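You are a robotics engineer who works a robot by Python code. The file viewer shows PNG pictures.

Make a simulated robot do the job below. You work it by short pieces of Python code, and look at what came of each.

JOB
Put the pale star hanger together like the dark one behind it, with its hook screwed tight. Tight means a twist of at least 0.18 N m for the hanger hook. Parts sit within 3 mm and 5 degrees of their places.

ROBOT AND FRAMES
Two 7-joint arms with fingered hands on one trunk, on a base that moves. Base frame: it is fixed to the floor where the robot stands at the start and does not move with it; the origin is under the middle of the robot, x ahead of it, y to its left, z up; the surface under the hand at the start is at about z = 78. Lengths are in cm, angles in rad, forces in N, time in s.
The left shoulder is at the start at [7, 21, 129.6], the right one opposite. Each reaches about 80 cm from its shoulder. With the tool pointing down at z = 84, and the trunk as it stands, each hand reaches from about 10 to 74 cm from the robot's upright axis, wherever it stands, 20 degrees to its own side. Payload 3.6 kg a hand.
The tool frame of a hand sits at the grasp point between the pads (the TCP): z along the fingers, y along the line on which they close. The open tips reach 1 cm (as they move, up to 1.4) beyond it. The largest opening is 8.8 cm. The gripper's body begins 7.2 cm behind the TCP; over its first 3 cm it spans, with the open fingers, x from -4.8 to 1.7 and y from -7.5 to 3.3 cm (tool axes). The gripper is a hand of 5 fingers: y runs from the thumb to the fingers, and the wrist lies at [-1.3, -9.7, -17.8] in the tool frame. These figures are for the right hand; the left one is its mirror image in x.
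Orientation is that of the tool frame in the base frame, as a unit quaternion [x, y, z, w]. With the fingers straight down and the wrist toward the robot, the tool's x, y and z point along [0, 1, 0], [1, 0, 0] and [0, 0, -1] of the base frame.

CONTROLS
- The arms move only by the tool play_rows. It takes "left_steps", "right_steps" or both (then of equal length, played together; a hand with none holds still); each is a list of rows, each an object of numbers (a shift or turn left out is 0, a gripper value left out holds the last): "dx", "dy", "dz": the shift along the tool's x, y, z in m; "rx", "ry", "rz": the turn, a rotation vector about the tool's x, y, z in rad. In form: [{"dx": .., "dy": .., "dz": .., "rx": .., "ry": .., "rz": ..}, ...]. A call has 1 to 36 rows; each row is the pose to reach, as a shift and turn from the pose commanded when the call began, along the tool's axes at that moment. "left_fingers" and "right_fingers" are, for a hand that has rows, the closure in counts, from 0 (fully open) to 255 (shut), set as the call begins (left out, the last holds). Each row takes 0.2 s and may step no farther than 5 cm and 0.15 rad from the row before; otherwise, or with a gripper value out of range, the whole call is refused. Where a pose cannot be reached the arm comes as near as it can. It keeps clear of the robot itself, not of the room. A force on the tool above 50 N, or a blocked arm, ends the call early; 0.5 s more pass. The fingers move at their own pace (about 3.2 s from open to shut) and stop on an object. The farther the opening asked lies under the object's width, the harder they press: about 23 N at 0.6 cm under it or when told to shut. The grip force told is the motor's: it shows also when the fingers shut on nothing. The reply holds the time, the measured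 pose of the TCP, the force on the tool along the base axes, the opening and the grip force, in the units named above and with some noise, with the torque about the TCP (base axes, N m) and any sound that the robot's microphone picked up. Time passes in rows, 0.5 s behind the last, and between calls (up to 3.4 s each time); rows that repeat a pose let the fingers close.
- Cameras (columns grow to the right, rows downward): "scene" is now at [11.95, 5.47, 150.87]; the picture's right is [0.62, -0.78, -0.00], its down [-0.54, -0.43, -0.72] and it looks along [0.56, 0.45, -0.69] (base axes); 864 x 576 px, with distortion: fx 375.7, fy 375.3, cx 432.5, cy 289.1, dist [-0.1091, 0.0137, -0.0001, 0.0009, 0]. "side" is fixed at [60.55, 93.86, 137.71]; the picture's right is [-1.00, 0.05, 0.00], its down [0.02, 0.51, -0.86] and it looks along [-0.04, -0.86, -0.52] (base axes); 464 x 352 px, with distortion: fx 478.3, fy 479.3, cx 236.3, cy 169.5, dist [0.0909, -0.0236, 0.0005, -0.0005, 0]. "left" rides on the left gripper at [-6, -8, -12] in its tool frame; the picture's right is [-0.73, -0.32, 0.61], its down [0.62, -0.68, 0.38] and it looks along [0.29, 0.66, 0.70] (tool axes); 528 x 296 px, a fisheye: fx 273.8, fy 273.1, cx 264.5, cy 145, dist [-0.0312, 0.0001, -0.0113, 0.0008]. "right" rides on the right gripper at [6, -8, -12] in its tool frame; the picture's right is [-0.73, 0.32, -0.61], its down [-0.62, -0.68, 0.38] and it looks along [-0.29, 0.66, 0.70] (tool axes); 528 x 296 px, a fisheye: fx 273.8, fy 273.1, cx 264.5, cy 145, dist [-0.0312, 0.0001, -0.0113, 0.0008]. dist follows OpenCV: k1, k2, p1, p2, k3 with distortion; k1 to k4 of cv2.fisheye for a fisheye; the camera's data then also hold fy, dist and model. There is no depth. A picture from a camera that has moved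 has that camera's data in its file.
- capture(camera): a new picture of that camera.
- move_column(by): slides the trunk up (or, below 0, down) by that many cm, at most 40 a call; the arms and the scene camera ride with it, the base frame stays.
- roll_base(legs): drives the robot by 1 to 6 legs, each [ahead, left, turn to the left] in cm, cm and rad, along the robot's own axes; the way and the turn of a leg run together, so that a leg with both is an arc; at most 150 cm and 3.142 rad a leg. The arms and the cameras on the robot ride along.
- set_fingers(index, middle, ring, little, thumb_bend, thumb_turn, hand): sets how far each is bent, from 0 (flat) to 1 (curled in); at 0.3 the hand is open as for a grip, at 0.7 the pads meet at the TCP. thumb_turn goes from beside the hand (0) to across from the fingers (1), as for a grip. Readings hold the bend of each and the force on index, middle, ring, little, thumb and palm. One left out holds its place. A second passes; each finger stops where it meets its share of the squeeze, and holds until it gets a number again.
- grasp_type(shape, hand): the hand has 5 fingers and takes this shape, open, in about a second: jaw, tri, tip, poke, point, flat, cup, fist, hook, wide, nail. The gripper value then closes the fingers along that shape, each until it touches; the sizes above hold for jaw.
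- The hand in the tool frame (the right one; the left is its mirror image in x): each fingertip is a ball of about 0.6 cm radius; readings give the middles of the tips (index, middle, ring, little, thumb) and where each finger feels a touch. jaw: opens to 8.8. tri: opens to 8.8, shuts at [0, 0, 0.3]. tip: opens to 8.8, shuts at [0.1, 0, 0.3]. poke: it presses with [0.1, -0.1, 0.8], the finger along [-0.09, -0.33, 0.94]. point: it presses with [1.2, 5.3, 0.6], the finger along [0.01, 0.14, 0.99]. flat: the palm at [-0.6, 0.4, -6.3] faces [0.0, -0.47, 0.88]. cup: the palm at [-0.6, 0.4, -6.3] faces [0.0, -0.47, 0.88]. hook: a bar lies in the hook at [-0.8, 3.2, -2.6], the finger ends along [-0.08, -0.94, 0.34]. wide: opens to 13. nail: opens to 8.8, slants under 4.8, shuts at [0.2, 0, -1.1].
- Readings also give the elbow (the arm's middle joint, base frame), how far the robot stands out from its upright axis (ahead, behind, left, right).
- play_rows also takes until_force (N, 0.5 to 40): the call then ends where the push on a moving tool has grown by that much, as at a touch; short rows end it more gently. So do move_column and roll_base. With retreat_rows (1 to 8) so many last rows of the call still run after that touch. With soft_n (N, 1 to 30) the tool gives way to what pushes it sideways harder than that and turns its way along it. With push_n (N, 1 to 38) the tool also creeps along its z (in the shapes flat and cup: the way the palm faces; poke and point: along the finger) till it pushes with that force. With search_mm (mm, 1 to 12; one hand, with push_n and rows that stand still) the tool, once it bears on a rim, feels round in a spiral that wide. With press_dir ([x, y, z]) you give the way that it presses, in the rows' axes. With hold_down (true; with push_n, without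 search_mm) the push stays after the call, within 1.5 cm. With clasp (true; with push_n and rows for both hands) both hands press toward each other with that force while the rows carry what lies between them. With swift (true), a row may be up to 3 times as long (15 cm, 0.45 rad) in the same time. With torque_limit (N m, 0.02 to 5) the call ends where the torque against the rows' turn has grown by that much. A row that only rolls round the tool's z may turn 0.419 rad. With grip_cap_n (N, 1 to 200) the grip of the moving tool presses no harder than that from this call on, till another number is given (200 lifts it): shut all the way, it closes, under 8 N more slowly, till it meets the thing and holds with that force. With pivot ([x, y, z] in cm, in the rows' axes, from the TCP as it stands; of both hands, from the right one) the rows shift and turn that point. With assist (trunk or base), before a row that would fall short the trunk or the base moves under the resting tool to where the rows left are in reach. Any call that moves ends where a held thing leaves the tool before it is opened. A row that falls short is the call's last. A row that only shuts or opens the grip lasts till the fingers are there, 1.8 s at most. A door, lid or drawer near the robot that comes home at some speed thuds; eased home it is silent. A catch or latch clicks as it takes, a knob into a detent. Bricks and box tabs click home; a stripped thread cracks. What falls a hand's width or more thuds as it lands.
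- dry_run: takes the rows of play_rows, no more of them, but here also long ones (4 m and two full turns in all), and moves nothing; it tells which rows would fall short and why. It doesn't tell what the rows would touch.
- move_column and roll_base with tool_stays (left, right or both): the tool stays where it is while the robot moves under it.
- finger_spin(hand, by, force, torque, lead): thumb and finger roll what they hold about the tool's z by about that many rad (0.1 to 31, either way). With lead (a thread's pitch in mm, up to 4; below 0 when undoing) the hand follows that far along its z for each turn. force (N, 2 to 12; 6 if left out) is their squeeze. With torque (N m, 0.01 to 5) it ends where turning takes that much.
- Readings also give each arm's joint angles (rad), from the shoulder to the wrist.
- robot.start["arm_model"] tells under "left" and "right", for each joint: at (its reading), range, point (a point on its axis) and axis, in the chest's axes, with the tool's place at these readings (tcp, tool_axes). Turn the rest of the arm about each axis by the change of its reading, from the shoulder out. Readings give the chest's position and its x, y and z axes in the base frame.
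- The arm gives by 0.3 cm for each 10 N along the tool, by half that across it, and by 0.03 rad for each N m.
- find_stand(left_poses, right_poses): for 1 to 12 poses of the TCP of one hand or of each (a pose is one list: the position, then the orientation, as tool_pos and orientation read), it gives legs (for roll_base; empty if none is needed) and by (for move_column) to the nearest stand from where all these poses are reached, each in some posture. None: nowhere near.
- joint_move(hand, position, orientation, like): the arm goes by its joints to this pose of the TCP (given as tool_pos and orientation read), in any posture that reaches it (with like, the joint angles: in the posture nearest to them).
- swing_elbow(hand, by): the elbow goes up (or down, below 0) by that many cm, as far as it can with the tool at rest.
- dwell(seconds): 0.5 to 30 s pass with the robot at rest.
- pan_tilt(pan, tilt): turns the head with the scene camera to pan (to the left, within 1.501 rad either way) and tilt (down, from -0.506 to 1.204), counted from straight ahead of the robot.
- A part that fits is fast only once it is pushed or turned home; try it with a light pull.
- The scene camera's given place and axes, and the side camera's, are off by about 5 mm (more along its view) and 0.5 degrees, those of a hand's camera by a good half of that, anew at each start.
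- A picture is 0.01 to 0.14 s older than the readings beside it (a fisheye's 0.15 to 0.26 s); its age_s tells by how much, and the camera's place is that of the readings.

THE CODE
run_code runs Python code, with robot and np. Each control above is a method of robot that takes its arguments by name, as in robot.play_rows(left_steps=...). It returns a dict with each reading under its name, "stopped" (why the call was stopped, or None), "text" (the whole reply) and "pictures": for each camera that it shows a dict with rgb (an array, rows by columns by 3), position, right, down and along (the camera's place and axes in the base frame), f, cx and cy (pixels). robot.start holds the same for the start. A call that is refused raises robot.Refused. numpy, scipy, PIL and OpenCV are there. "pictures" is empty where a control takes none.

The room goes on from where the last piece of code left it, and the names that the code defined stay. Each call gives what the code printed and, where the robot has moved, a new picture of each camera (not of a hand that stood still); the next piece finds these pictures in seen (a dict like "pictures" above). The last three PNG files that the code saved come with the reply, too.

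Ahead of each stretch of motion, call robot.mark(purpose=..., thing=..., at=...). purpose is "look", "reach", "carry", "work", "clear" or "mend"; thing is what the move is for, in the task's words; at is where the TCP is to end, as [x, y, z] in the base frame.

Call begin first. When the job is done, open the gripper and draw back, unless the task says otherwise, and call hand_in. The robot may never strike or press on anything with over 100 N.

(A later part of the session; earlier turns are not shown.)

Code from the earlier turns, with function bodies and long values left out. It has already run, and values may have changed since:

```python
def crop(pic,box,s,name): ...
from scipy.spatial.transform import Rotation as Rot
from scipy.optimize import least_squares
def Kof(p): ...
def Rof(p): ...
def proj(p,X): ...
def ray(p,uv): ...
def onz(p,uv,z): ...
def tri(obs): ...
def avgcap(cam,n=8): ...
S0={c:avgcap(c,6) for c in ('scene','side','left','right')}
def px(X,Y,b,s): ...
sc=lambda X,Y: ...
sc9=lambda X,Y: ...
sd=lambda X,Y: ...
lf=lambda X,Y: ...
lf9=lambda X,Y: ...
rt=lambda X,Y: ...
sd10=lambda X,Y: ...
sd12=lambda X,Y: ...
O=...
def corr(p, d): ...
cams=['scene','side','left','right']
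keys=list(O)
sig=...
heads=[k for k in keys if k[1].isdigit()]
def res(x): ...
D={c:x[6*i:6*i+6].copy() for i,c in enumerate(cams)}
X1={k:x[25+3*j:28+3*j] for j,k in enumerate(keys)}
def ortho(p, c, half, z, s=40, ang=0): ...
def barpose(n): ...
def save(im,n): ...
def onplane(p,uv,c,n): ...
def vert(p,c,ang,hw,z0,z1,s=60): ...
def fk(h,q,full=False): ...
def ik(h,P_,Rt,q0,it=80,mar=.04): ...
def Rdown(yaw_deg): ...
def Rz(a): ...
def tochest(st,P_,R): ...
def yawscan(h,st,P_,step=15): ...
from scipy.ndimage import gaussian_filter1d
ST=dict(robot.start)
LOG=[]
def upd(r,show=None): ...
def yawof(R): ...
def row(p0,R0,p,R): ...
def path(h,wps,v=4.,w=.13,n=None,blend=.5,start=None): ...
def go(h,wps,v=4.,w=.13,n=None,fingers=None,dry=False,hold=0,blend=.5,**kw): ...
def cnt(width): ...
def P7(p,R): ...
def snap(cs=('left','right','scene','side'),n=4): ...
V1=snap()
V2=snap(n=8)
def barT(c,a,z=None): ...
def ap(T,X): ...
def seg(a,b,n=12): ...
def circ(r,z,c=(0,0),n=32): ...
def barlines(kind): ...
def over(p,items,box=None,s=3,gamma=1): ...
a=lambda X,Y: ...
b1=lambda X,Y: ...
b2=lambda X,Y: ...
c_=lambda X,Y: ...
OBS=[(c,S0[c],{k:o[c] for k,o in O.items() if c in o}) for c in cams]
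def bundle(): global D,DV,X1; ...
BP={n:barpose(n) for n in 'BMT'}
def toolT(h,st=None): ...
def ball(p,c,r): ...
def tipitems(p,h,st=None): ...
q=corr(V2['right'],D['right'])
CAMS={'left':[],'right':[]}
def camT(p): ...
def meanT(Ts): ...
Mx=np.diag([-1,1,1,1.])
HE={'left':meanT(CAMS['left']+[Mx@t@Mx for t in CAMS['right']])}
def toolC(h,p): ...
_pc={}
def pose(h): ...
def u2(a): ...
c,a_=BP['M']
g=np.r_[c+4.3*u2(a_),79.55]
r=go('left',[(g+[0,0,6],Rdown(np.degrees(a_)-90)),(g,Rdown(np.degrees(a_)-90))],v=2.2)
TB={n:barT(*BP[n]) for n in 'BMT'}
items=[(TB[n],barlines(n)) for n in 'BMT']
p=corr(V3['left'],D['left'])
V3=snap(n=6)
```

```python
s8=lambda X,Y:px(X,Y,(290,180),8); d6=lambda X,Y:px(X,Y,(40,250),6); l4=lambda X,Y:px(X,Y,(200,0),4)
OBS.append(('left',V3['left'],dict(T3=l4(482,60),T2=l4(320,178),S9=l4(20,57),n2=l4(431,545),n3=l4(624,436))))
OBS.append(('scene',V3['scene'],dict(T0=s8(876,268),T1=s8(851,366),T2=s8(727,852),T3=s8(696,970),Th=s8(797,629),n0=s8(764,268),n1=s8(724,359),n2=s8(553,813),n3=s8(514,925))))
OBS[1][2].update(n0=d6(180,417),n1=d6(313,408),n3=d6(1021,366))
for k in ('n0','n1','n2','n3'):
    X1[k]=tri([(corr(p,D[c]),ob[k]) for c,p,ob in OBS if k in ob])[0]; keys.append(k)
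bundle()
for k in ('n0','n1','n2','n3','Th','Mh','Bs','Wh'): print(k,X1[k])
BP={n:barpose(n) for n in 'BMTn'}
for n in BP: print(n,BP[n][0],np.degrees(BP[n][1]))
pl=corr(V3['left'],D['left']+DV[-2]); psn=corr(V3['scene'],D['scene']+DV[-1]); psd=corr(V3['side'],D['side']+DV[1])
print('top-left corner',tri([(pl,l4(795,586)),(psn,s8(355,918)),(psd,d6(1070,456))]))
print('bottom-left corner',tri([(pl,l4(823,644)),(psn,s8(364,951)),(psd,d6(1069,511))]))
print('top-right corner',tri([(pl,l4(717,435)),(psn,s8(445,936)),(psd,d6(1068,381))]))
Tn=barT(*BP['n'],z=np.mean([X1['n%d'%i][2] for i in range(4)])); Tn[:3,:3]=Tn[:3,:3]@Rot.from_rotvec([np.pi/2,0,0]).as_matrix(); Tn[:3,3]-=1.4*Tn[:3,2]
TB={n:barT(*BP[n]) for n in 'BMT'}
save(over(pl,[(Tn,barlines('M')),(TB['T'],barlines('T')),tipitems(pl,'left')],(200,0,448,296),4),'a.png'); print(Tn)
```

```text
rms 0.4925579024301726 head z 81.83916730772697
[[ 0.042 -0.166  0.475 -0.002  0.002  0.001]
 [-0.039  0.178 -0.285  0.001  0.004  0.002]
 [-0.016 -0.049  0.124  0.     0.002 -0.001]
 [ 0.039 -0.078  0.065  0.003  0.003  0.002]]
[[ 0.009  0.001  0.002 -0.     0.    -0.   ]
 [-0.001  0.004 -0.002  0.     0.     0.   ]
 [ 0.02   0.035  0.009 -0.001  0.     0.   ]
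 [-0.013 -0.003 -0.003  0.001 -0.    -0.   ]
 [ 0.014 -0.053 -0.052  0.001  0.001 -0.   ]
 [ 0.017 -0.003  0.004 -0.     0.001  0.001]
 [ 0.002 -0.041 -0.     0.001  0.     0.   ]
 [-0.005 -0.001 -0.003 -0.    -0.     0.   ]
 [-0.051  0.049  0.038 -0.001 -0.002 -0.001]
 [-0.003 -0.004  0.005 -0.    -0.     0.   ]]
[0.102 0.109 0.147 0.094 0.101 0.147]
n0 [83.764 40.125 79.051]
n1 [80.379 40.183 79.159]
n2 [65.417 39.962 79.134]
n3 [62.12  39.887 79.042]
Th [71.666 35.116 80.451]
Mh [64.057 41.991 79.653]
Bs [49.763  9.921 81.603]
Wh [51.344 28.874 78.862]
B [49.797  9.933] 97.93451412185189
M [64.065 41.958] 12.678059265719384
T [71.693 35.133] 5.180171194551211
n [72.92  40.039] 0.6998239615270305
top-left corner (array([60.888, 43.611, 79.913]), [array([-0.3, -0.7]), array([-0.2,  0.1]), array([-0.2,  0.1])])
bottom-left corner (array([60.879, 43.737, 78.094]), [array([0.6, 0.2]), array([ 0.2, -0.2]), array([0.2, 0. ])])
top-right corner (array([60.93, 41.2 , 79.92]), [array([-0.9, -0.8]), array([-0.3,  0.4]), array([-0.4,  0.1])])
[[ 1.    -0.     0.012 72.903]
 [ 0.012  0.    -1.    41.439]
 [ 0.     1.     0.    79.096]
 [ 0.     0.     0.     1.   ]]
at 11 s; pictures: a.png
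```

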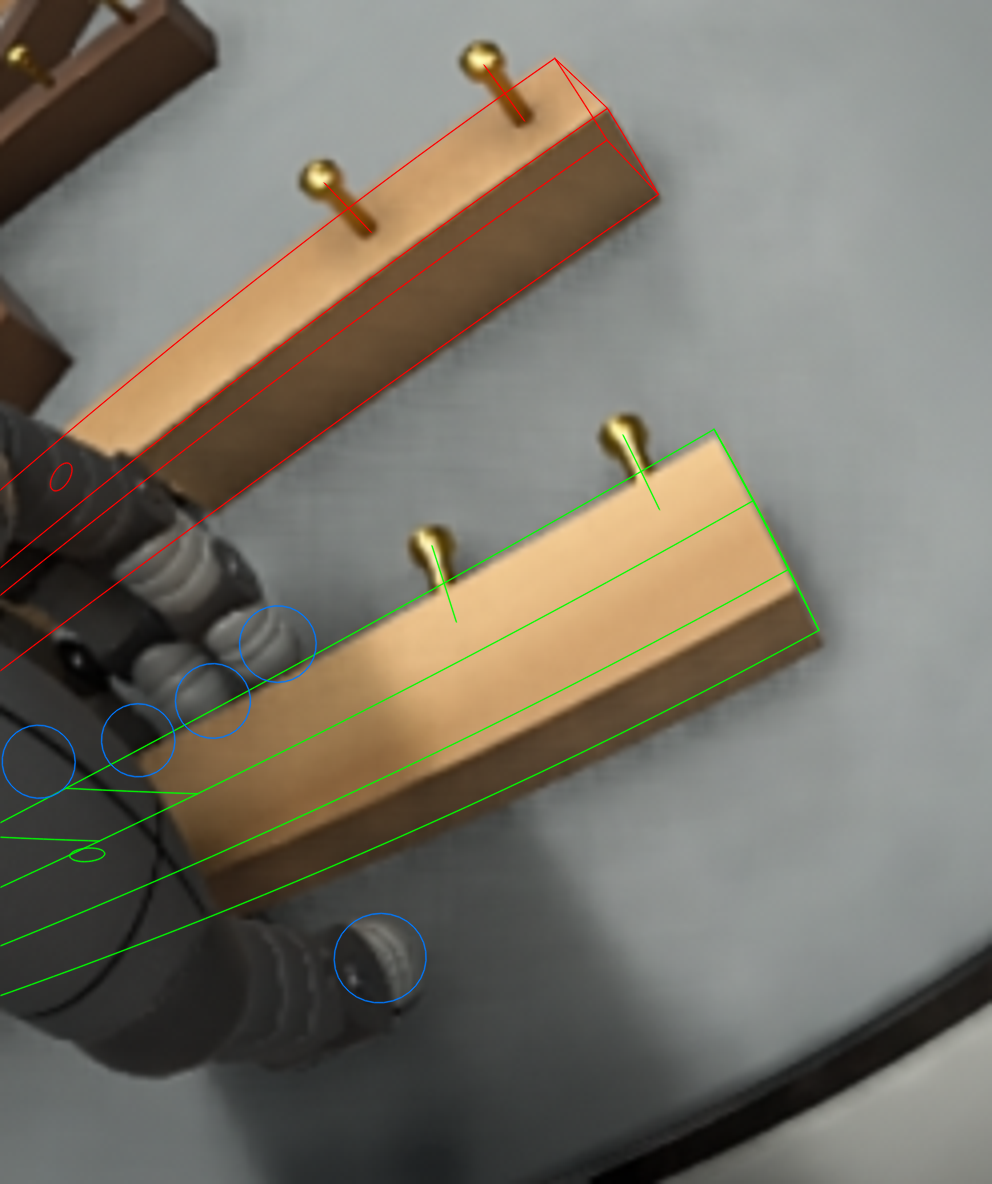

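```python
from scipy.ndimage import map_coordinates
def boxedges(W,H,L=24.,gap=2.2):
    # points, tangents, the two face normals
    Pn=[];Tg=[];N1=[];N2=[]
    ss=np.linspace(-.48,.48,60); ss=ss[np.abs(ss)*24>gap]
    for z,nz in ((0,1),(-H,-1)):
        for sy in (-1,1):
            for s in ss: Pn.append([s*L,sy*W/2,z]);Tg.append([1,0,0]);N1.append([0,0,nz]);N2.append([0,sy,0])
        for sx in (-1,1):
            for t in np.linspace(-.32,.32,5): Pn.append([sx*L/2,t*W,z]);Tg.append([0,1,0]);N1.append([0,0,nz]);N2.append([sx,0,0])
    for sx in (-1,1):
        for sy in (-1,1):
            for t in np.linspace(.18,.82,5): Pn.append([sx*L/2,sy*W/2,-t*H]);Tg.append([0,0,1]);N1.append([sx,0,0]);N2.append([0,sy,0])
    return [np.array(v,float) for v in (Pn,Tg,N1,N2)]
def samp(im,uv): return np.stack([map_coordinates(im[...,k].astype(float),[uv[...,1],uv[...,0]],order=3,mode='nearest') for k in range(3)],-1)
def woody(c): 
    s=c.sum(-1)+1e-6; return ((c[...,0]-c[...,2])/s>.09)&((c[...,0]-c[...,2])/s<.30)&(s>110)&(c[...,1]/np.maximum(c[...,0],1)>.66)
def findedges(p,T,W,H,rng=3.,sel=None):
    Pn,Tg,N1,N2=boxedges(W,H); X=ap(T,Pn); v=p['position']-X; v/=np.linalg.norm(v,axis=1,keepdims=True)
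    f1=np.sum(v*(N1@T[:3,:3].T),1); f2=np.sum(v*(N2@T[:3,:3].T),1)
    uv=proj(p,X); t=proj(p,ap(T,Pn+.05*Tg))-uv; t/=np.linalg.norm(t,axis=1,keepdims=True)+1e-9; n=np.c_[-t[:,1],t[:,0]]
    Hh,Ww=p['rgb'].shape[:2]
    ok=((f1>.15)|(f2>.15))&~((f1>0)&(f1<.15))&~((f2>0)&(f2<.15))&(uv[:,0]>4)&(uv[:,0]<Ww-5)&(uv[:,1]>4)&(uv[:,1]<Hh-5)
    if sel is not None: ok&=sel(Pn)
    idx=np.where(ok)[0]; d=np.arange(-rng-2.5,rng+2.51,.25); out=[]
    if len(idx)==0: return np.array([],int),np.zeros((0,2)),np.zeros((0,2))
    pr=samp(p['rgb'],uv[idx,None,:]+d[None,:,None]*n[idx,None,:])
    for i,c in zip(idx,pr):
        g=np.linalg.norm(gaussian_filter1d(c,2.5,axis=0,order=1),axis=1); k=10+np.argmax(g[10:-10])
        if k in (10,len(d)-11) or g[k]<2.: continue
        w1,w2=woody(c[k-8]),woody(c[k+8]); crease=f1[i]>0 and f2[i]>0
        if (crease and not(w1 and w2)) or not(w1 or w2): continue
        dd=d[k]+.25*.5*(g[k-1]-g[k+1])/(g[k-1]-2*g[k]+g[k+1]); out.append((i,uv[i]+dd*n[i],n[i]))
    return np.array([o[0] for o in out],int),np.array([o[1] for o in out]).reshape(-1,2),np.array([o[2] for o in out]).reshape(-1,2)
def pert(T,x):
    Q=T.copy(); Q[:3,3]+=x[:3]; Q[:3,:3]=Rot.from_rotvec(x[3:6]).as_matrix()@T[:3,:3]; return Q
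def eres(p,T,W,H,E,L=24.):
    if len(E[0])==0: return np.zeros(0)
    return np.sum((proj(p,ap(T,boxedges(W,H,L)[0][E[0]]))-E[1])*E[2],1)
VW=[corr(p,D[c]+DV[j]) for j,(c,p,ob) in enumerate(OBS)]
use={'T':[0,1,2,3,4,7,8],'M':[0,1,3,4,7],'B':[0,1,2,3,5,6,7],'n':[8,9,'sd']}
def mk(x,n):
    W,H,zt=x[:3]; i='TMBn'.index(n); cx,cy,an=x[4+3*i:7+3*i]
    T=barT((cx,cy),an,zt+H)
    if n=='n': T[:3,:3]=T[:3,:3]@Rot.from_rotvec([np.pi/2,0,0]).as_matrix(); T[2,3]=zt+W/2
    return T
x=np.r_[1.9,2.35,78.1,24,np.concatenate([np.r_[BP[n][0],BP[n][1]] for n in 'TMB']),72.9,41.35,BP['n'][1]]
for it in range(3):
    Es=[(n,(psd if j=='sd' else VW[j])) for n in use for j in use[n]]; Es=[(n,p,findedges(p,mk(x,n),x[0],x[1],2.)) for n,p in Es]
    s_=least_squares(lambda x:np.concatenate([eres(p,mk(x,n),x[0],x[1],E,x[3]) for n,p,E in Es]),x,loss='cauchy',f_scale=.4); x=s_.x
    print(x,np.median(np.abs(s_.fun)),len(s_.fun))
XE=x
```

```text
[ 2.002  2.392 77.996 24.024 71.694 35.133  0.089 64.07  41.996  0.221 49.773  9.899  1.709 72.902 41.45   0.012] 0.15085886044466895 2458
[ 2.003  2.396 77.994 24.028 71.695 35.133  0.088 64.07  41.996  0.221 49.772  9.899  1.709 72.902 41.455  0.011] 0.1491371955285996 2509
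[ 2.003  2.396 77.994 24.028 71.695 35.133  0.088 64.07  41.996  0.221 49.772  9.898  1.709 72.902 41.455  0.011] 0.14916604671202646 2510
at 11 s; pictures: none, as the robot has not moved
```

```python
ZT=78.0;BH=2.4;BW=2.0
TB={n:mk(XE,n) for n in 'TMBn'}
an=XE[15]; ax=np.r_[u2(an),0]; ur=np.r_[u2(an-np.pi/2),0]
piv=np.array([XE[13],XE[14],ZT])-2.4*ur+3.0*ax
Rn=Rdown(np.degrees(an)-90)
tgt=piv+(0.45+2.2)*ur+[0,0,2.6+.25+.55]
robot.mark(purpose='mend',thing='middle bar that tipped on its side',at=[float(v) for v in tgt])
p0,R0=pose('left')
go('left',[(p0+[0.3,-.35,2.3],R0)],v=1.)
go('left',[(tgt+[-1.5,0,.4],Rn),(tgt,Rn)],v=1.8,fingers=cnt(3.2))
V4=snap(('left','scene'))
pl=corr(V4['left'],D['left'])
def tips(h): p,R=pose(h); return p+np.array(ST[h+'_fingertips'])@R.T
def tipitems(p,h): return (np.eye(4),[ball(p,c,.6) for c in tips(h)])
save(over(pl,[(TB['n'],barlines('M')),(TB['T'],barlines('T')),tipitems(pl,'left')],(200,0,528,296),4),'a.png'); print(tips('left'),piv)
```

```text
t 11.9 stopped: None {"left joints allow a turn about the tool's z of": [1.745, -2.618]}
  left [68.602 42.589 81.849] yaw -77.26 z-axis [-0.  0. -1.] F [0.8, 0.8, 0.3] M [-0.02, -0.02, 0.01] w 4.16 g 0.0 [0.0, 0.0, 0.0, 0.0, 0.0, 0.0] q [0.414, 0.775, -0.646, 1.257, 1.56, -1.107, -1.401]
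t 13.7 stopped: None {"left joints allow a turn about the tool's z of": [0.0, -2.967]}
  left [75.824 41.121 81.42 ] yaw -89.37 z-axis [-0.    -0.006 -1.   ] F [0.2, 0.1, 0.0] M [0.02, 0.02, 0.01] w 3.36 g 0.0 [0.1, 0.1, 0.1, 0.1, 0.0, 0.0] q [0.792, 0.463, -0.721, 0.583, 1.527, -1.319, -1.826]
[[75.368 38.965 81.203]
 [76.718 38.969 81.103]
 [78.158 38.967 81.512]
 [79.481 38.738 82.463]
 [75.829 43.39  81.186]] [75.875 43.888 78.   ]
at 14 s; pictures: scene, left, side, a.png
```

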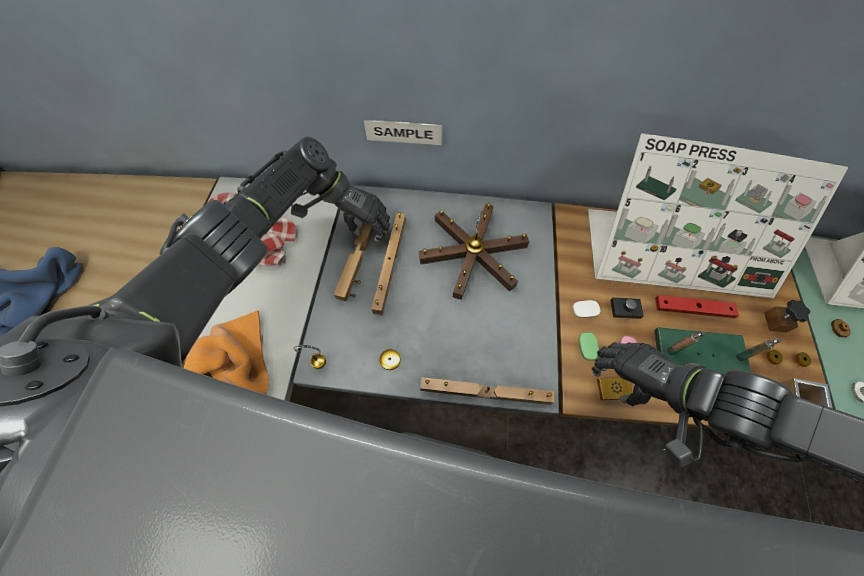

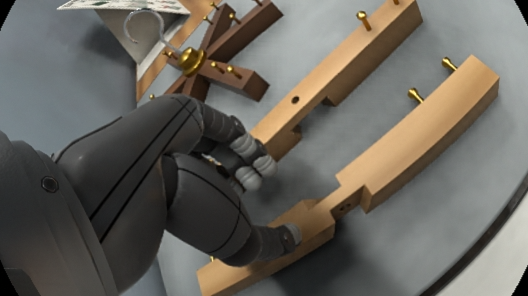

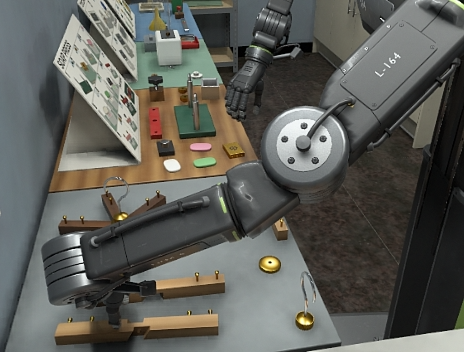

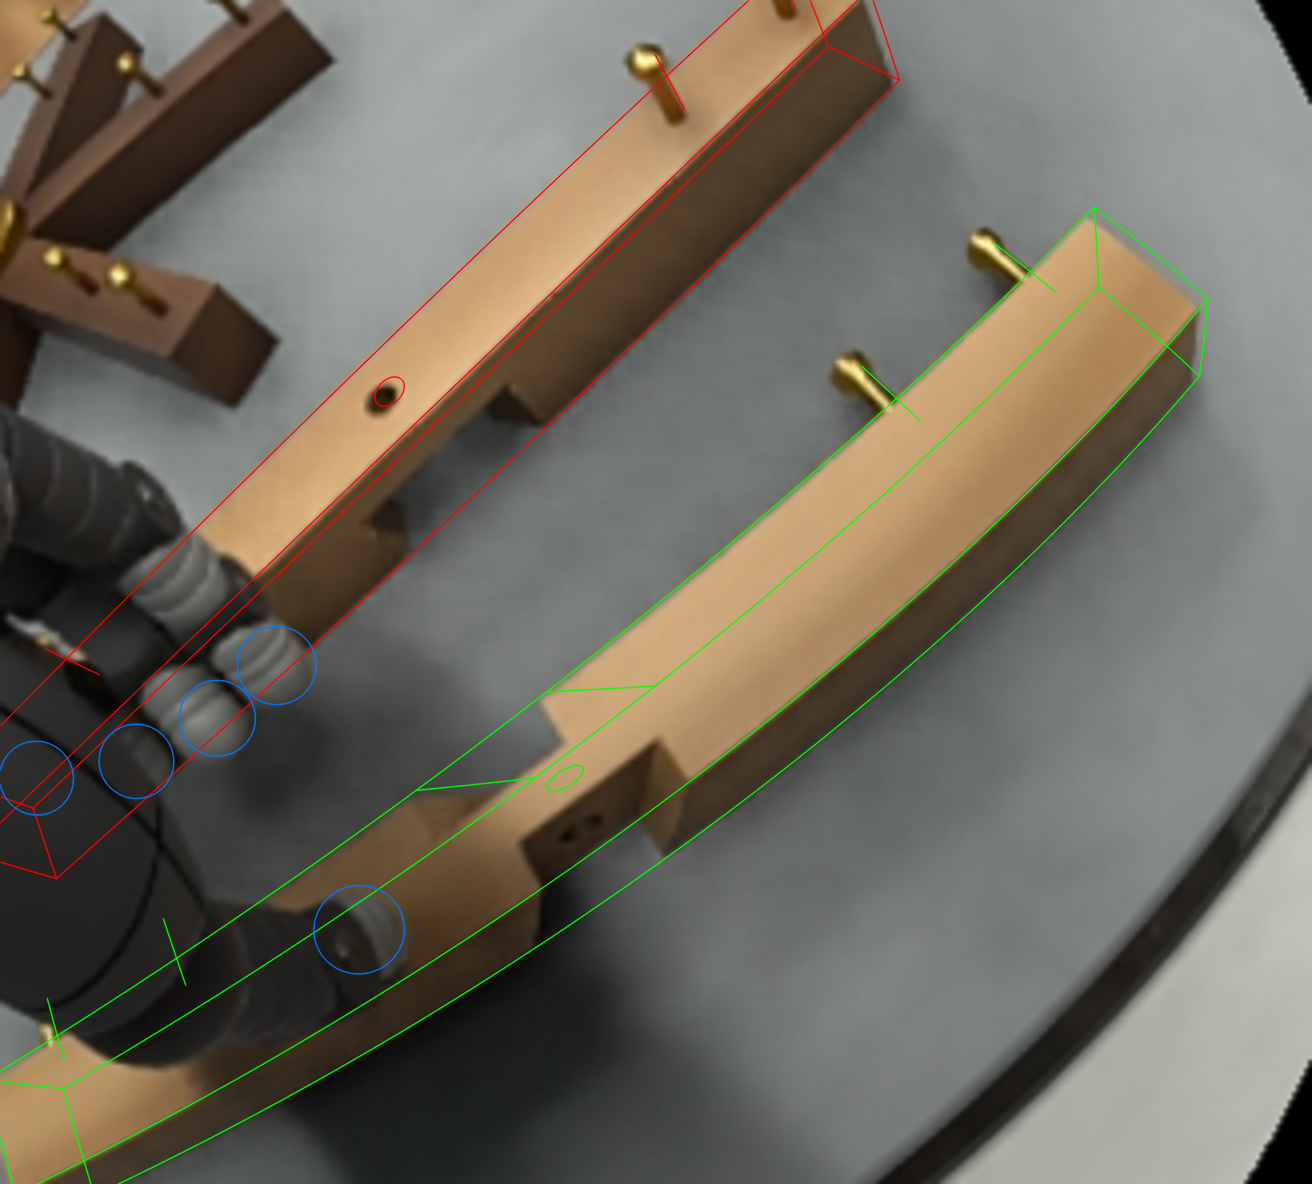

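```python
p0,R0=pose('left')
go('left',[(p0+[0,0,-.8],Rn),(p0+[0,1.6,-1],Rn),(p0+[0,3,-2],Rn),(p0+[1.3,3.8,-2],Rn),(p0+[1.3,3.8,2],Rn)],v=.6,dry=True)
Rq=Rdown(-75); pq=tips('left')[4]-Rq@np.array(ST['left_fingertips'][4])
go('left',[(pq+[0,0,-.8],Rq),(pq+[0,1.6,-1],Rq),(pq+[0,3,-2],Rq)],v=.6,dry=True)
for dz in (0,-3,-5,-8):
    print(dz,ik('left',*tochest((21.97,14.25,.004,dz-.2),p0+[1.3,3.8,-2],Rn),ST['left_joint angles']))
```

```text
21 left hand would fall short: row 8, 9, 10, 11, 12, 13, 14, 15, 16, 17 (row 8: the arm is stretched; short by 0.7 cm and 0.0 rad; another posture of the arm reaches the last pose; with assist the robot looks for a place from which the rows are in reach)
left fingertips at the last pose, as now bent (base frame): [[76.8, 42.8, 83.2], [78.2, 42.8, 83.2], [79.6, 42.8, 83.5], [80.9, 42.5, 84.5], [77.3, 47.3, 83.3]]
10 every row is in reach
left fingertips at the last pose, as now bent (base frame): [[76.6, 42.0, 79.2], [78.0, 42.4, 79.2], [79.3, 42.7, 79.5], [80.7, 42.8, 80.5], [76.0, 46.5, 79.3]]
0 (array([ 0.967,  0.336, -0.867,  0.075,  1.673, -1.332, -2.138]), np.float64(2.7102582515801417), np.float64(0.04000000000000001))
-3 (array([ 1.014,  0.365, -1.132,  0.101,  1.926, -1.354, -2.102]), np.float64(0.8407488298793666), np.float64(0.05985031021899978))
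-5 (array([ 1.015,  0.498, -1.281,  0.364,  2.049, -1.308, -1.966]), np.float64(1.1530592448489241e-11), np.float64(0.10565070941092314))
-8 (array([ 1.067,  0.646, -1.42 ,  0.645,  2.143, -1.245, -1.828]), np.float64(5.33718053208083e-14), np.float64(0.16832172660922007))
at 14 s; pictures: scene, side
```

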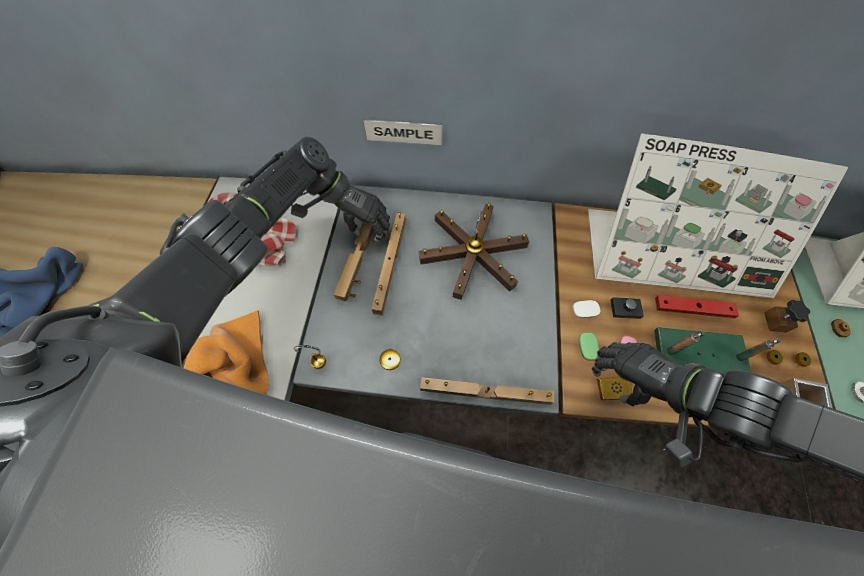

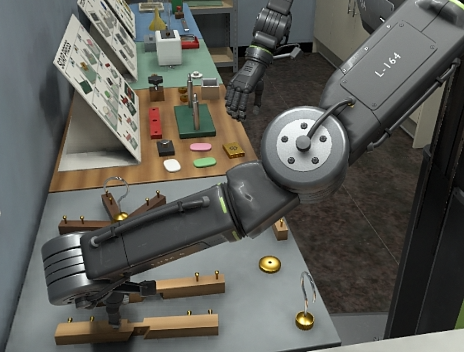

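```python
r=upd(robot.roll_base(legs=[[3.5,4,0]],tool_stays='both'),['left','right']); print(r['robot x, y, heading'])
def fitflat(p,T,rng=4.,dof=(0,1,5),prior=(.3,.3,.1,.01,.01,.02),sel=None,verbose=True):
    ps=p if isinstance(p,list) else [p]; dof=list(dof); x=np.zeros(6)
    def full(y): z=np.zeros(6); z[dof]=y; return z
    for rg in (rng,min(rng,2.5),1.5):
        Es=[findedges(q,pert(T,x),BW,BH,rg,sel) for q in ps]
        s=least_squares(lambda y:np.concatenate([eres(q,pert(T,full(y)),BW,BH,E) for q,E in zip(ps,Es)]+[.3*y/np.array(prior)[dof]]),x[dof],loss='cauchy',f_scale=max(.4,rg/4),x_scale=np.array([.1,.1,.1,.01,.01,.01])[dof]); x=full(s.x)
    if verbose: print('fit',x[:3],np.degrees(x[3:]),'n',[len(E[0]) for E in Es],'med %.2f'%np.median(np.abs(s.fun)))
    return pert(T,x)
V4=snap(('left','scene')); pl=corr(V4['left'],D['left'])
Tn=fitflat(pl,TB['n'],dof=(0,1,2,5)); th=tips('left')[4]
print('thumb in bar frame',ap(np.linalg.inv(Tn),th))
p0,R0=pose('left')
go('left',[(p0+[0,0,-.8],Rn),(p0+[0,1.6,-1],Rn),(p0+[0,3,-2],Rn),(p0+[1.3,3.8,-2],Rn),(p0+[1.3,3.8,2],Rn)],v=.6,dry=True)
```

```text
t 15.6 stopped: None {}
  left [75.903 41.304 81.409] yaw -89.42 z-axis [ 0.001 -0.001 -1.   ] F [0.9, 1.3, 0.3] M [0.01, -0.02, -0.01] w 3.36 g 0.1 [0.1, 0.1, 0.0, 0.1, 0.1, 0.0] q [0.606, 0.565, -0.723, 1.012, 1.492, -1.244, -1.567]
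  right [52.638 -7.913 91.124] yaw 50.19 z-axis [ 0.002  0.    -1.   ] F [0.5, -0.3, -0.1] M [-0.02, -0.02, 0.01] w 4.2 g 0.0 [0.1, 0.1, 0.0, 0.1, 0.0, 0.1] q [1.21, 1.616, -2.142, 2.344, -2.532, 0.307, -2.854]
[25.37, 18.29, 0.001]
fit [ 0.186 -0.007 -0.114] [ 0.     0.    -0.003] n [125] med 0.13
thumb in bar frame [[ 2.846  2.305 -2.095]]
21 every row is in reach
left fingertips at the last pose, as now bent (base frame): [[76.7, 42.9, 83.1], [78.1, 42.9, 83.1], [79.5, 43.0, 83.4], [80.8, 42.7, 84.4], [77.2, 47.4, 83.2]]
at 16 s; pictures: scene, side
```

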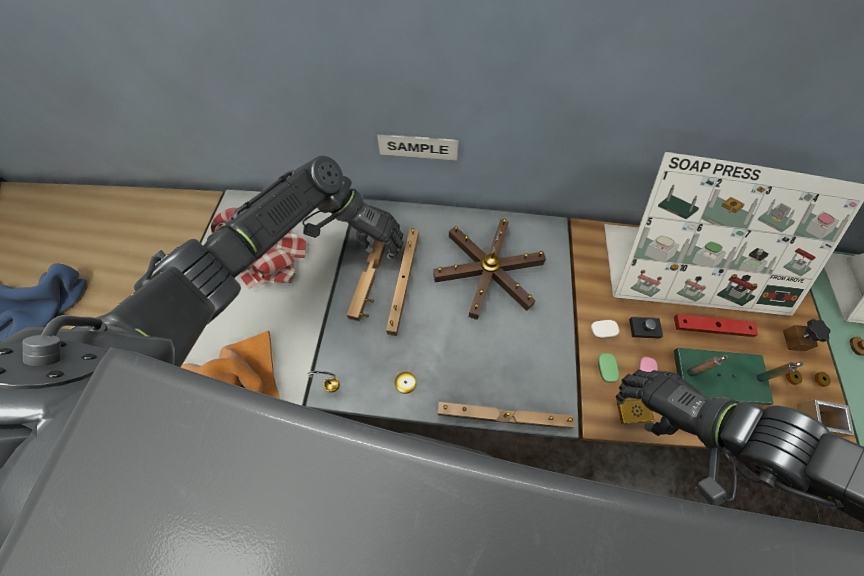

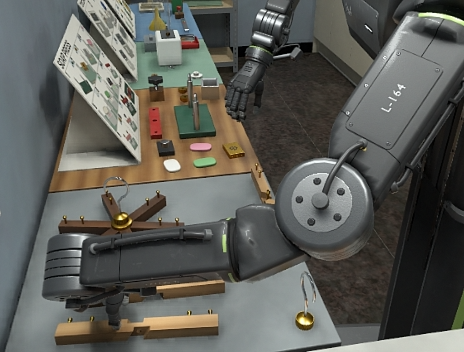

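```python
def rowsabs(h,Ps,R=None):
    p0,R0=pose(h); return [row(p0,R0,p,R0 if R is None else R) for p in Ps]
p0,R0=pose('left')
Ps=[p0+ur*min(.15,.05*(i+1))-[0,0,z] for i,z in enumerate([.2,.4,.52,.62,.7,.78,.86,.94,1.02,1.1,1.18])]
r=upd(robot.play_rows(left_steps=rowsabs('left',Ps),until_force=2.5),['left']); print(r['text'][:900]); print(tips('left'))
```

```text
t 17.1 stopped: stopped in row 5 (left hand): the force on the tool changed by as much as was asked; the commanded pose now lies on the row's line, as far along as the tool got {'left_touch': [None, None, None, None, [-0.36, -2.57, 0.99]], "left joints allow a turn about the tool's z of": [0.524, -2.618], 'stopped in row 5 (left hand)': "the force on the tool changed by as much as was asked; the commanded pose now lies on the row's line, as far along as the tool got"}
  left [75.86  41.014 80.933] yaw -89.38 z-axis [-0.    -0.002 -1.   ] F [-0.6, -0.7, 0.4] M [0.01, 0.02, 0.0] w 3.15 g 0.1 [0.0, 0.0, 0.1, 0.0, 0.9, 0.1] q [0.607, 0.553, -0.724, 0.993, 1.489, -1.239, -1.578]
time: 17.1
left_tool_pos: [75.91, 41.09, 81.03]
left_orientation: [1.0, 0.006, 0.0, 0.0]
left_contact_force: [-0.6, -0.7, 0.4]
left_moment: [0.01, 0.02, 0.0]
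left_width: 3.15
left_gripper_force: 0.1
left_shape: jaw
left_bend: [0.55, 0.56, 0.55, 0.55, 0.57, 1.0]
left_finger forces: [0.0, 0.0, 0.1, 0.0, 0.9, 0.1]
left_fingertips: [[-0.48, 2.15, 0.23], [0.87, 2.16, 0.33], [2.31, 2.18, -0.08], [3.63, 2.43, -1.03], [-0.05, -2.33, 0.31]]
left_touch: [-, -, -, -, [-0.36, -2.57, 0.99]]
left_joint angles: [0.607, 0.553, -0.724, 0.993, 1.489, -1.239, -1.578]
left_elbow: [49.4, 54.22, 108.52]
right_tool_pos: [52.75, -7.73, 91.24]
right_orientation: [0.34, 0.94, 0.0, 0.001]
right_contact_force: [-0.2, -0.3, 0.5]
right_moment: [-0.04, 0.01, -0.01]
right_width: 4.2
right_gripper_force: 0.0
right_shape: jaw
right_bend: [0.51, 0.51, 0.5, 0.51, 0.5, 1.0]
right_finger forces: [0.0, 0.1, 0.0, 0.0, 0.1, 0.0
[[75.404 38.859 80.707]
 [76.754 38.863 80.606]
 [78.194 38.859 81.016]
 [79.517 38.625 81.965]
 [75.785 43.343 80.619]]
at 17 s; pictures: scene, left, side
```

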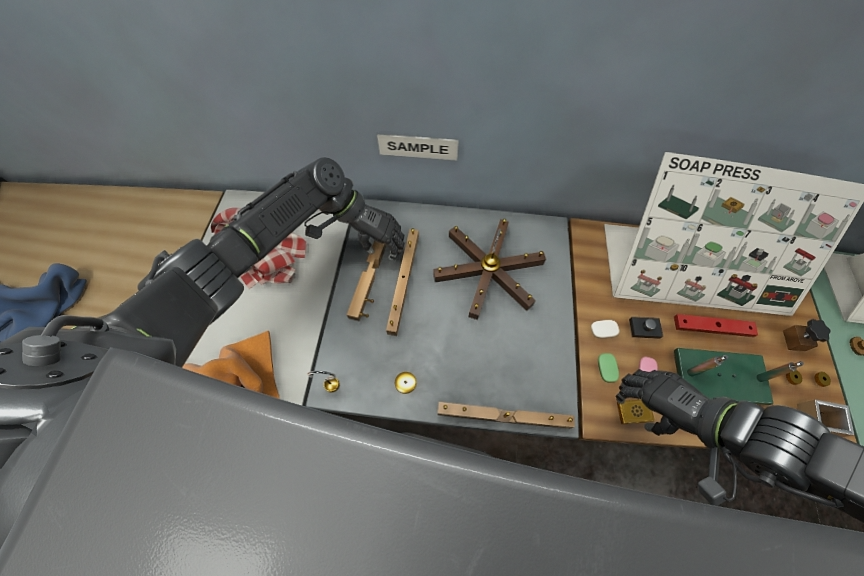

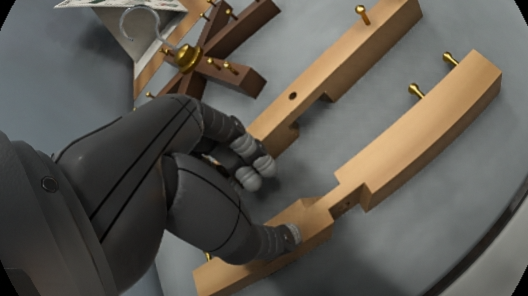

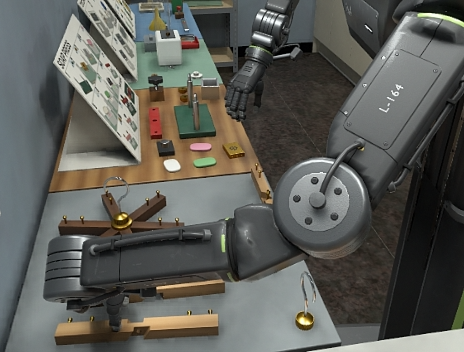

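```python
p0,R0=pose('left'); rr=.5;a0=.35
arc=lambda t:np.array([(a0+rr*t)*np.cos(t)-(2+rr)*np.sin(t),(a0+rr*t)*np.sin(t)+(2+rr)*np.cos(t)])
Ps=[p0-[0,0,.1]]
for t in np.radians(np.arange(4,81,6.3)):
    d=arc(t)-arc(0); Ps.append(p0+ur*d[0]+[0,0,d[1]-.13])
Ps+=[p0-ur*3.1-[0,0,1.3],p0-ur*3.5-[0,0,1.35],p0-ur*3.8-[0,0,1.35]]
r=upd(robot.play_rows(left_steps=rowsabs('left',Ps)),['left'])
```

```text
t 21.1 stopped: None {"left joints allow a turn about the tool's z of": [0.349, -2.967]}
  left [75.812 45.024 79.671] yaw -89.36 z-axis [-0.001 -0.003 -1.   ] F [-0.4, -0.1, 0.1] M [-0.01, -0.01, 0.0] w 3.3 g 0.0 [0.2, 0.0, 0.0, 0.0, 0.0, 0.1] q [0.627, 0.555, -0.695, 0.843, 1.52, -1.269, -1.726]
at 21 s; pictures: scene, left, side
```

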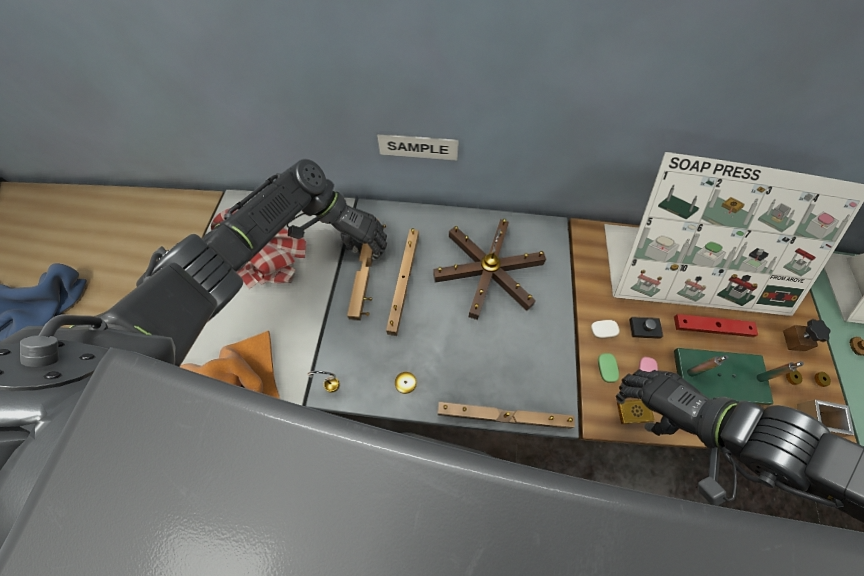

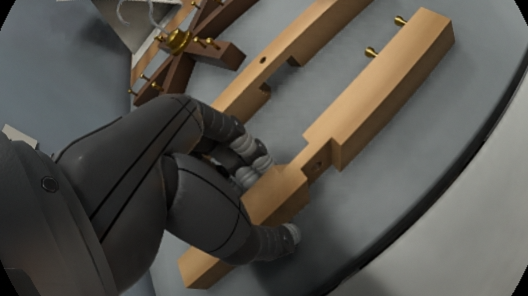

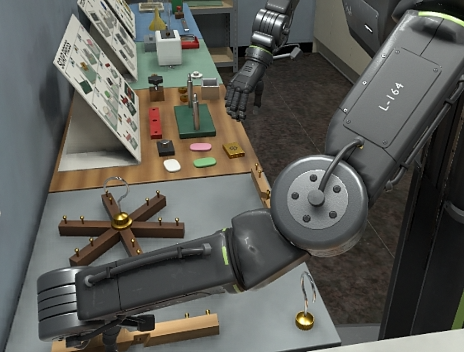

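```python
V5=snap(('left','scene','side')); pl=corr(V5['left'],D['left']); psn=corr(V5['scene'],D['scene'])
A=onz(pl,(369,52),79); B_=onz(pl,(399,20),79); Cc=onz(pl,(449,19),80); Dd=onz(pl,(186,287),80); print(A,B_,Cc,Dd)
an=np.arctan2(*(Dd-Cc)[[1,0]]); cen=(Cc+Dd)/2+2.4*np.r_[u2(an-np.pi/2),0]
def tipped(c,an): T=barT(c,an,79); T[:3,:3]=T[:3,:3]@Rot.from_rotvec([np.pi/2,0,0]).as_matrix(); return T
Tn=fitflat(pl,tipped(cen,an),dof=(0,1,2,5)); print(Tn,np.degrees(an)); print(ap(np.linalg.inv(Tn),tips('left')))
save(over(pl,[(Tn,barlines('M')),(TB['T'],barlines('T')),tipitems(pl,'left')],(160,0,488,296),4),'a.png')
crop(V4['left'],(240,200,340,280),10,'b.png')
print(LOG[-1]['text'][:700])
```

```text
[65.985 40.527 79.   ] [62.641 40.033 79.   ] [61.055 43.568 80.   ] [84.376 47.249 80.   ]
fit [ 0.034 -0.011 -0.12 ] [ 0.    0.   -0.21] n [124] med 0.12
[[ 0.988 -0.     0.152 73.124]
 [ 0.152  0.    -0.988 43.027]
 [ 0.     1.     0.    78.88 ]
 [ 0.     0.     0.     1.   ]] 8.969833076657636
[[ 2.168  0.547  0.667]
 [ 3.517  0.465  0.698]
 [ 4.94   0.875  0.92 ]
 [ 6.213  1.825  1.352]
 [ 3.259  0.554 -3.794]]
time: 21.1
left_tool_pos: [75.89, 45.1, 79.67]
left_orientation: [1.0, 0.006, 0.0, 0.0]
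left_contact_force: [-0.4, -0.1, 0.1]
left_moment: [-0.01, -0.01, 0.0]
left_width: 3.3
left_gripper_force: 0.0
left_shape: jaw
left_bend: [0.55, 0.56, 0.55, 0.55, 0.55, 1.0]
left_finger forces: [0.2, 0.0, 0.0, 0.0, 0.0, 0.1]
left_fingertips: [[-0.47, 2.32, 0.25], [0.87, 2.16, 0.33], [2.31, 2.18, -0.08], [3.63, 2.43, -1.03], [-0.02, -2.25, 0.23]]
left_joint angles: [0.627, 0.555, -0.695, 0.843, 1.52, -1.269, -1.726]
left_elbow: [49.77, 54.03, 109.09]
right_tool_pos: [52.75, -7.72, 91.25]
right_orientation: [0.34, 0.94, 0.0, 0.001]
right_contact_force: [0.0, 0.6, -0.3]
right_moment: [-0.02, -0.03, 0.0]
righ
at 21 s; pictures: a.png, b.png
```

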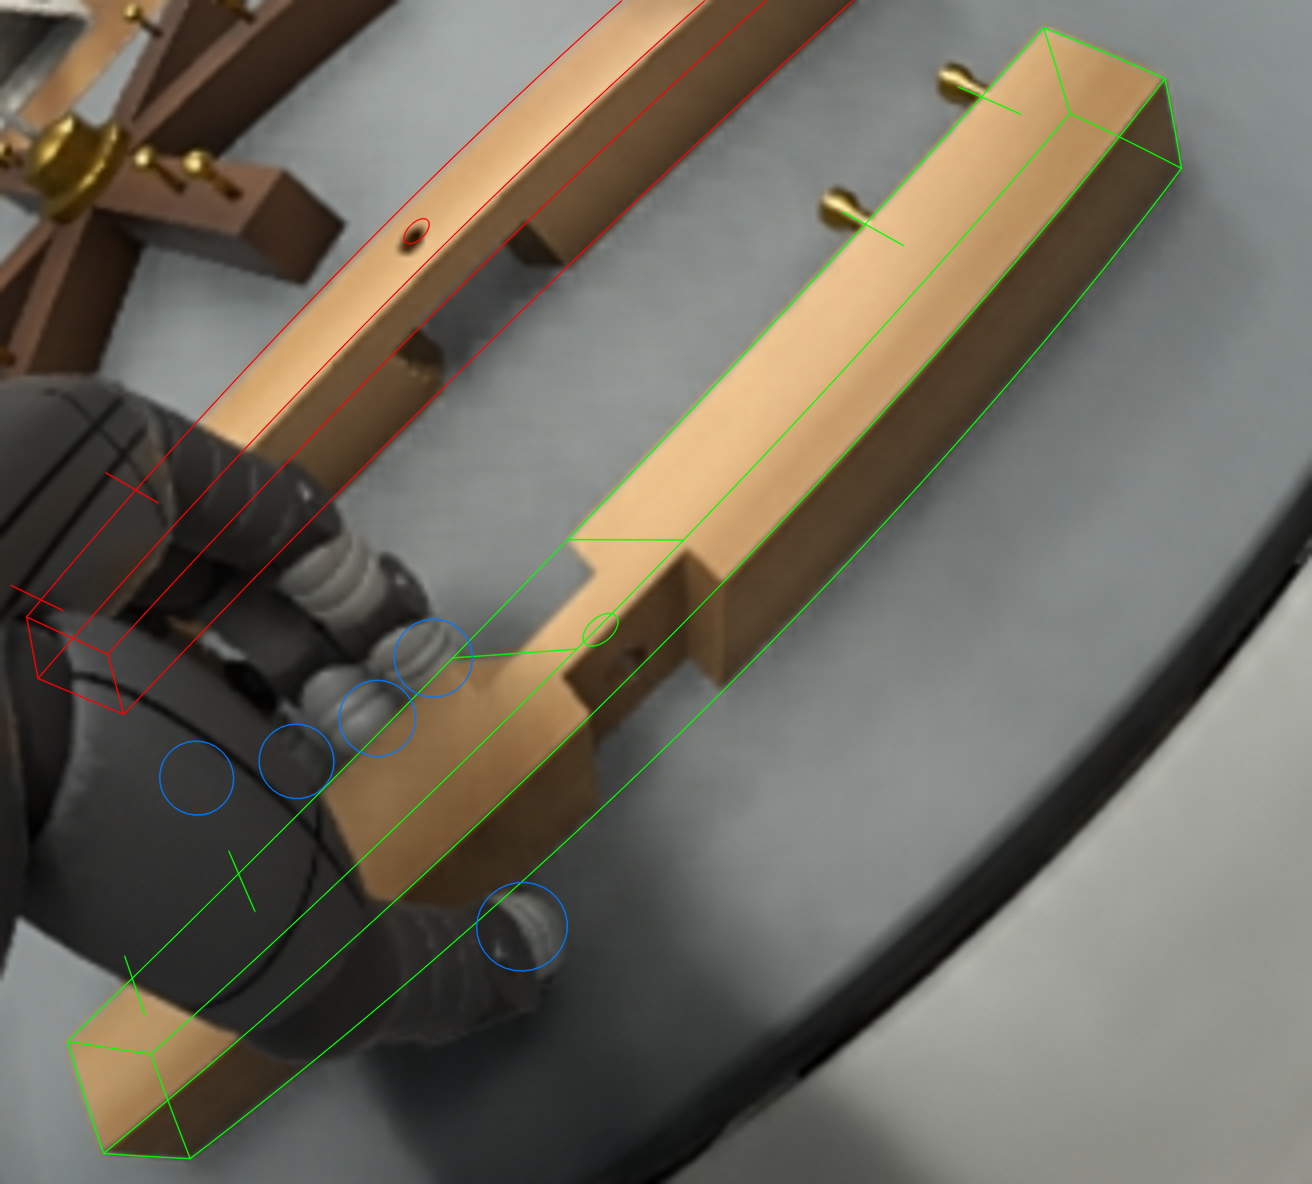

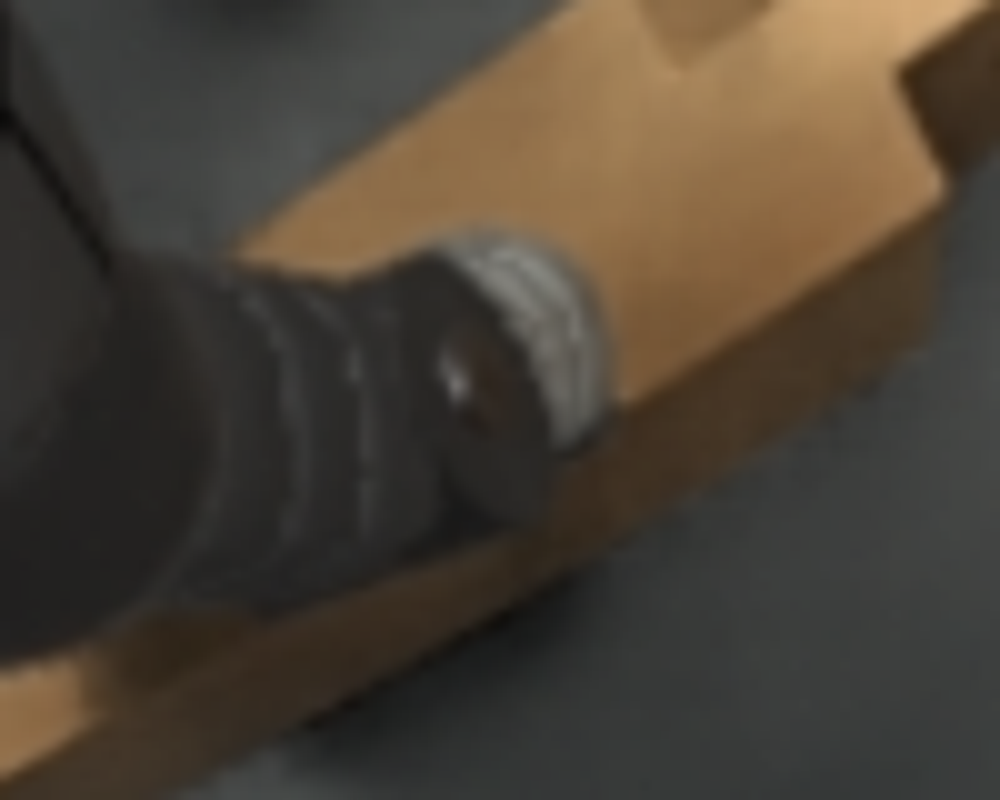

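```python
an=np.arctan2(Tn[1,0],Tn[0,0]); ax=np.r_[u2(an),0]; ur=np.r_[u2(an-np.pi/2),0]; Rn=Rdown(np.degrees(an)-90)
piv=Tn[:3,3]-2.4*ur+3.6*ax; piv[2]=ZT
tgt=piv+(0.62+2.25)*ur+[0,0,3.2]
p0,R0=pose('left')
robot.mark(purpose='mend',thing='middle bar that tipped on its side',at=[float(v) for v in tgt])
go('left',[(p0+.35*ur+[0,0,.3],R0),(p0+.5*ur+[0,0,1.9],Rdown(-86)),(tgt+[0,0,.3],Rn),(tgt,Rn)],v=.7,w=.05)
V6=snap(('left',)); pl=corr(V6['left'],D['left']); Tn=fitflat(pl,Tn,dof=(0,1,2,5)); print(ap(np.linalg.inv(Tn),tips('left')[4]))
```

```text
t 23.2 stopped: None {"left joints allow a turn about the tool's z of": [0.524, -2.618]}
  left [76.75  43.056 81.155] yaw -81.18 z-axis [ 0.  0. -1.] F [-0.3, -0.2, -0.1] M [0.03, -0.02, -0.02] w 3.27 g 0.0 [0.1, 0.0, 0.0, 0.1, 0.1, 0.1] q [0.583, 0.581, -0.675, 1.002, 1.484, -1.185, -1.492]
fit [ 0.04  -0.058 -0.046] [0.    0.    0.253] n [123] med 0.11
[[ 3.543  2.091 -1.774]]
at 23 s; pictures: scene, left, side
```

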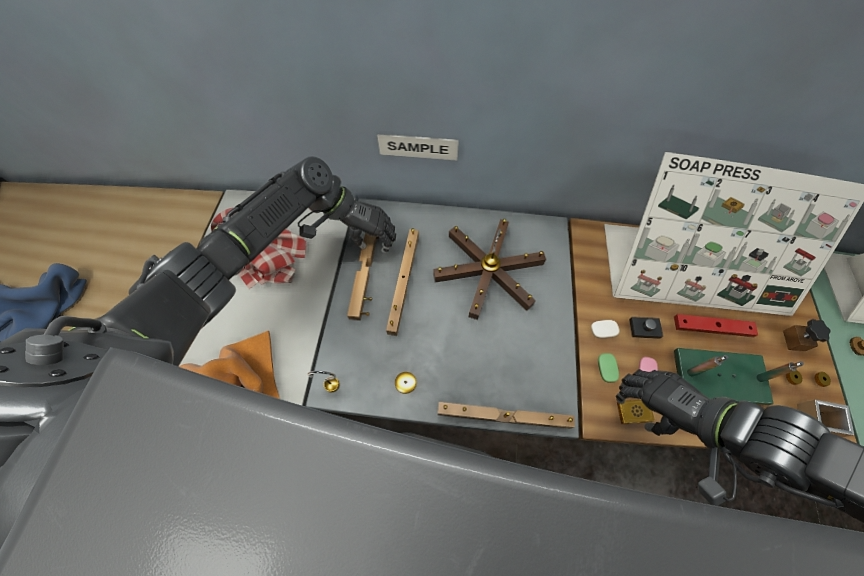

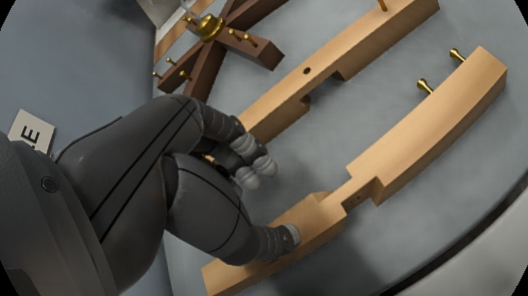

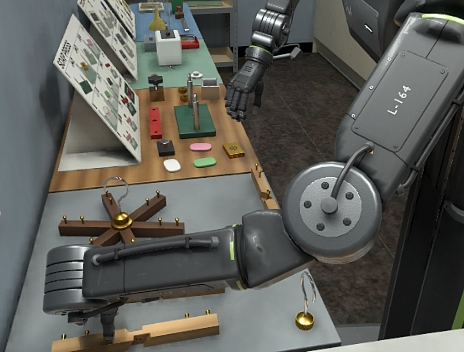

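```python
p0,R0=pose('left'); pS=p0.copy()
Ps=[p0]*6+[p0-ur*d for d in (.1,.25,.45,.65,.85,1.0)]
r=upd(robot.play_rows(left_steps=rowsabs('left',Ps),push_n=5,hold_down=True),['left']); print(tips('left')[4],ST['left_fingertips'])
```

```text
t 26.0 stopped: None {'left_still pressing with': 5, "left joints allow a turn about the tool's z of": [0.524, -2.618]}
  left [76.702 44.025 80.748] yaw -81.13 z-axis [ 0.001 -0.001 -1.   ] F [0.1, 0.6, -0.5] M [0.01, -0.03, -0.02] w 3.39 g 0.1 [0.0, 0.0, 0.0, 0.0, 0.0, 0.0] q [0.581, 0.583, -0.665, 0.97, 1.494, -1.19, -1.529]
[76.401 46.478 80.575] [[-0.55, 2.2, 0.31], [0.87, 2.16, 0.33], [2.31, 2.18, -0.08], [3.63, 2.43, -1.03], [0.08, -2.47, 0.17]]
at 26 s; pictures: scene, left, side
```

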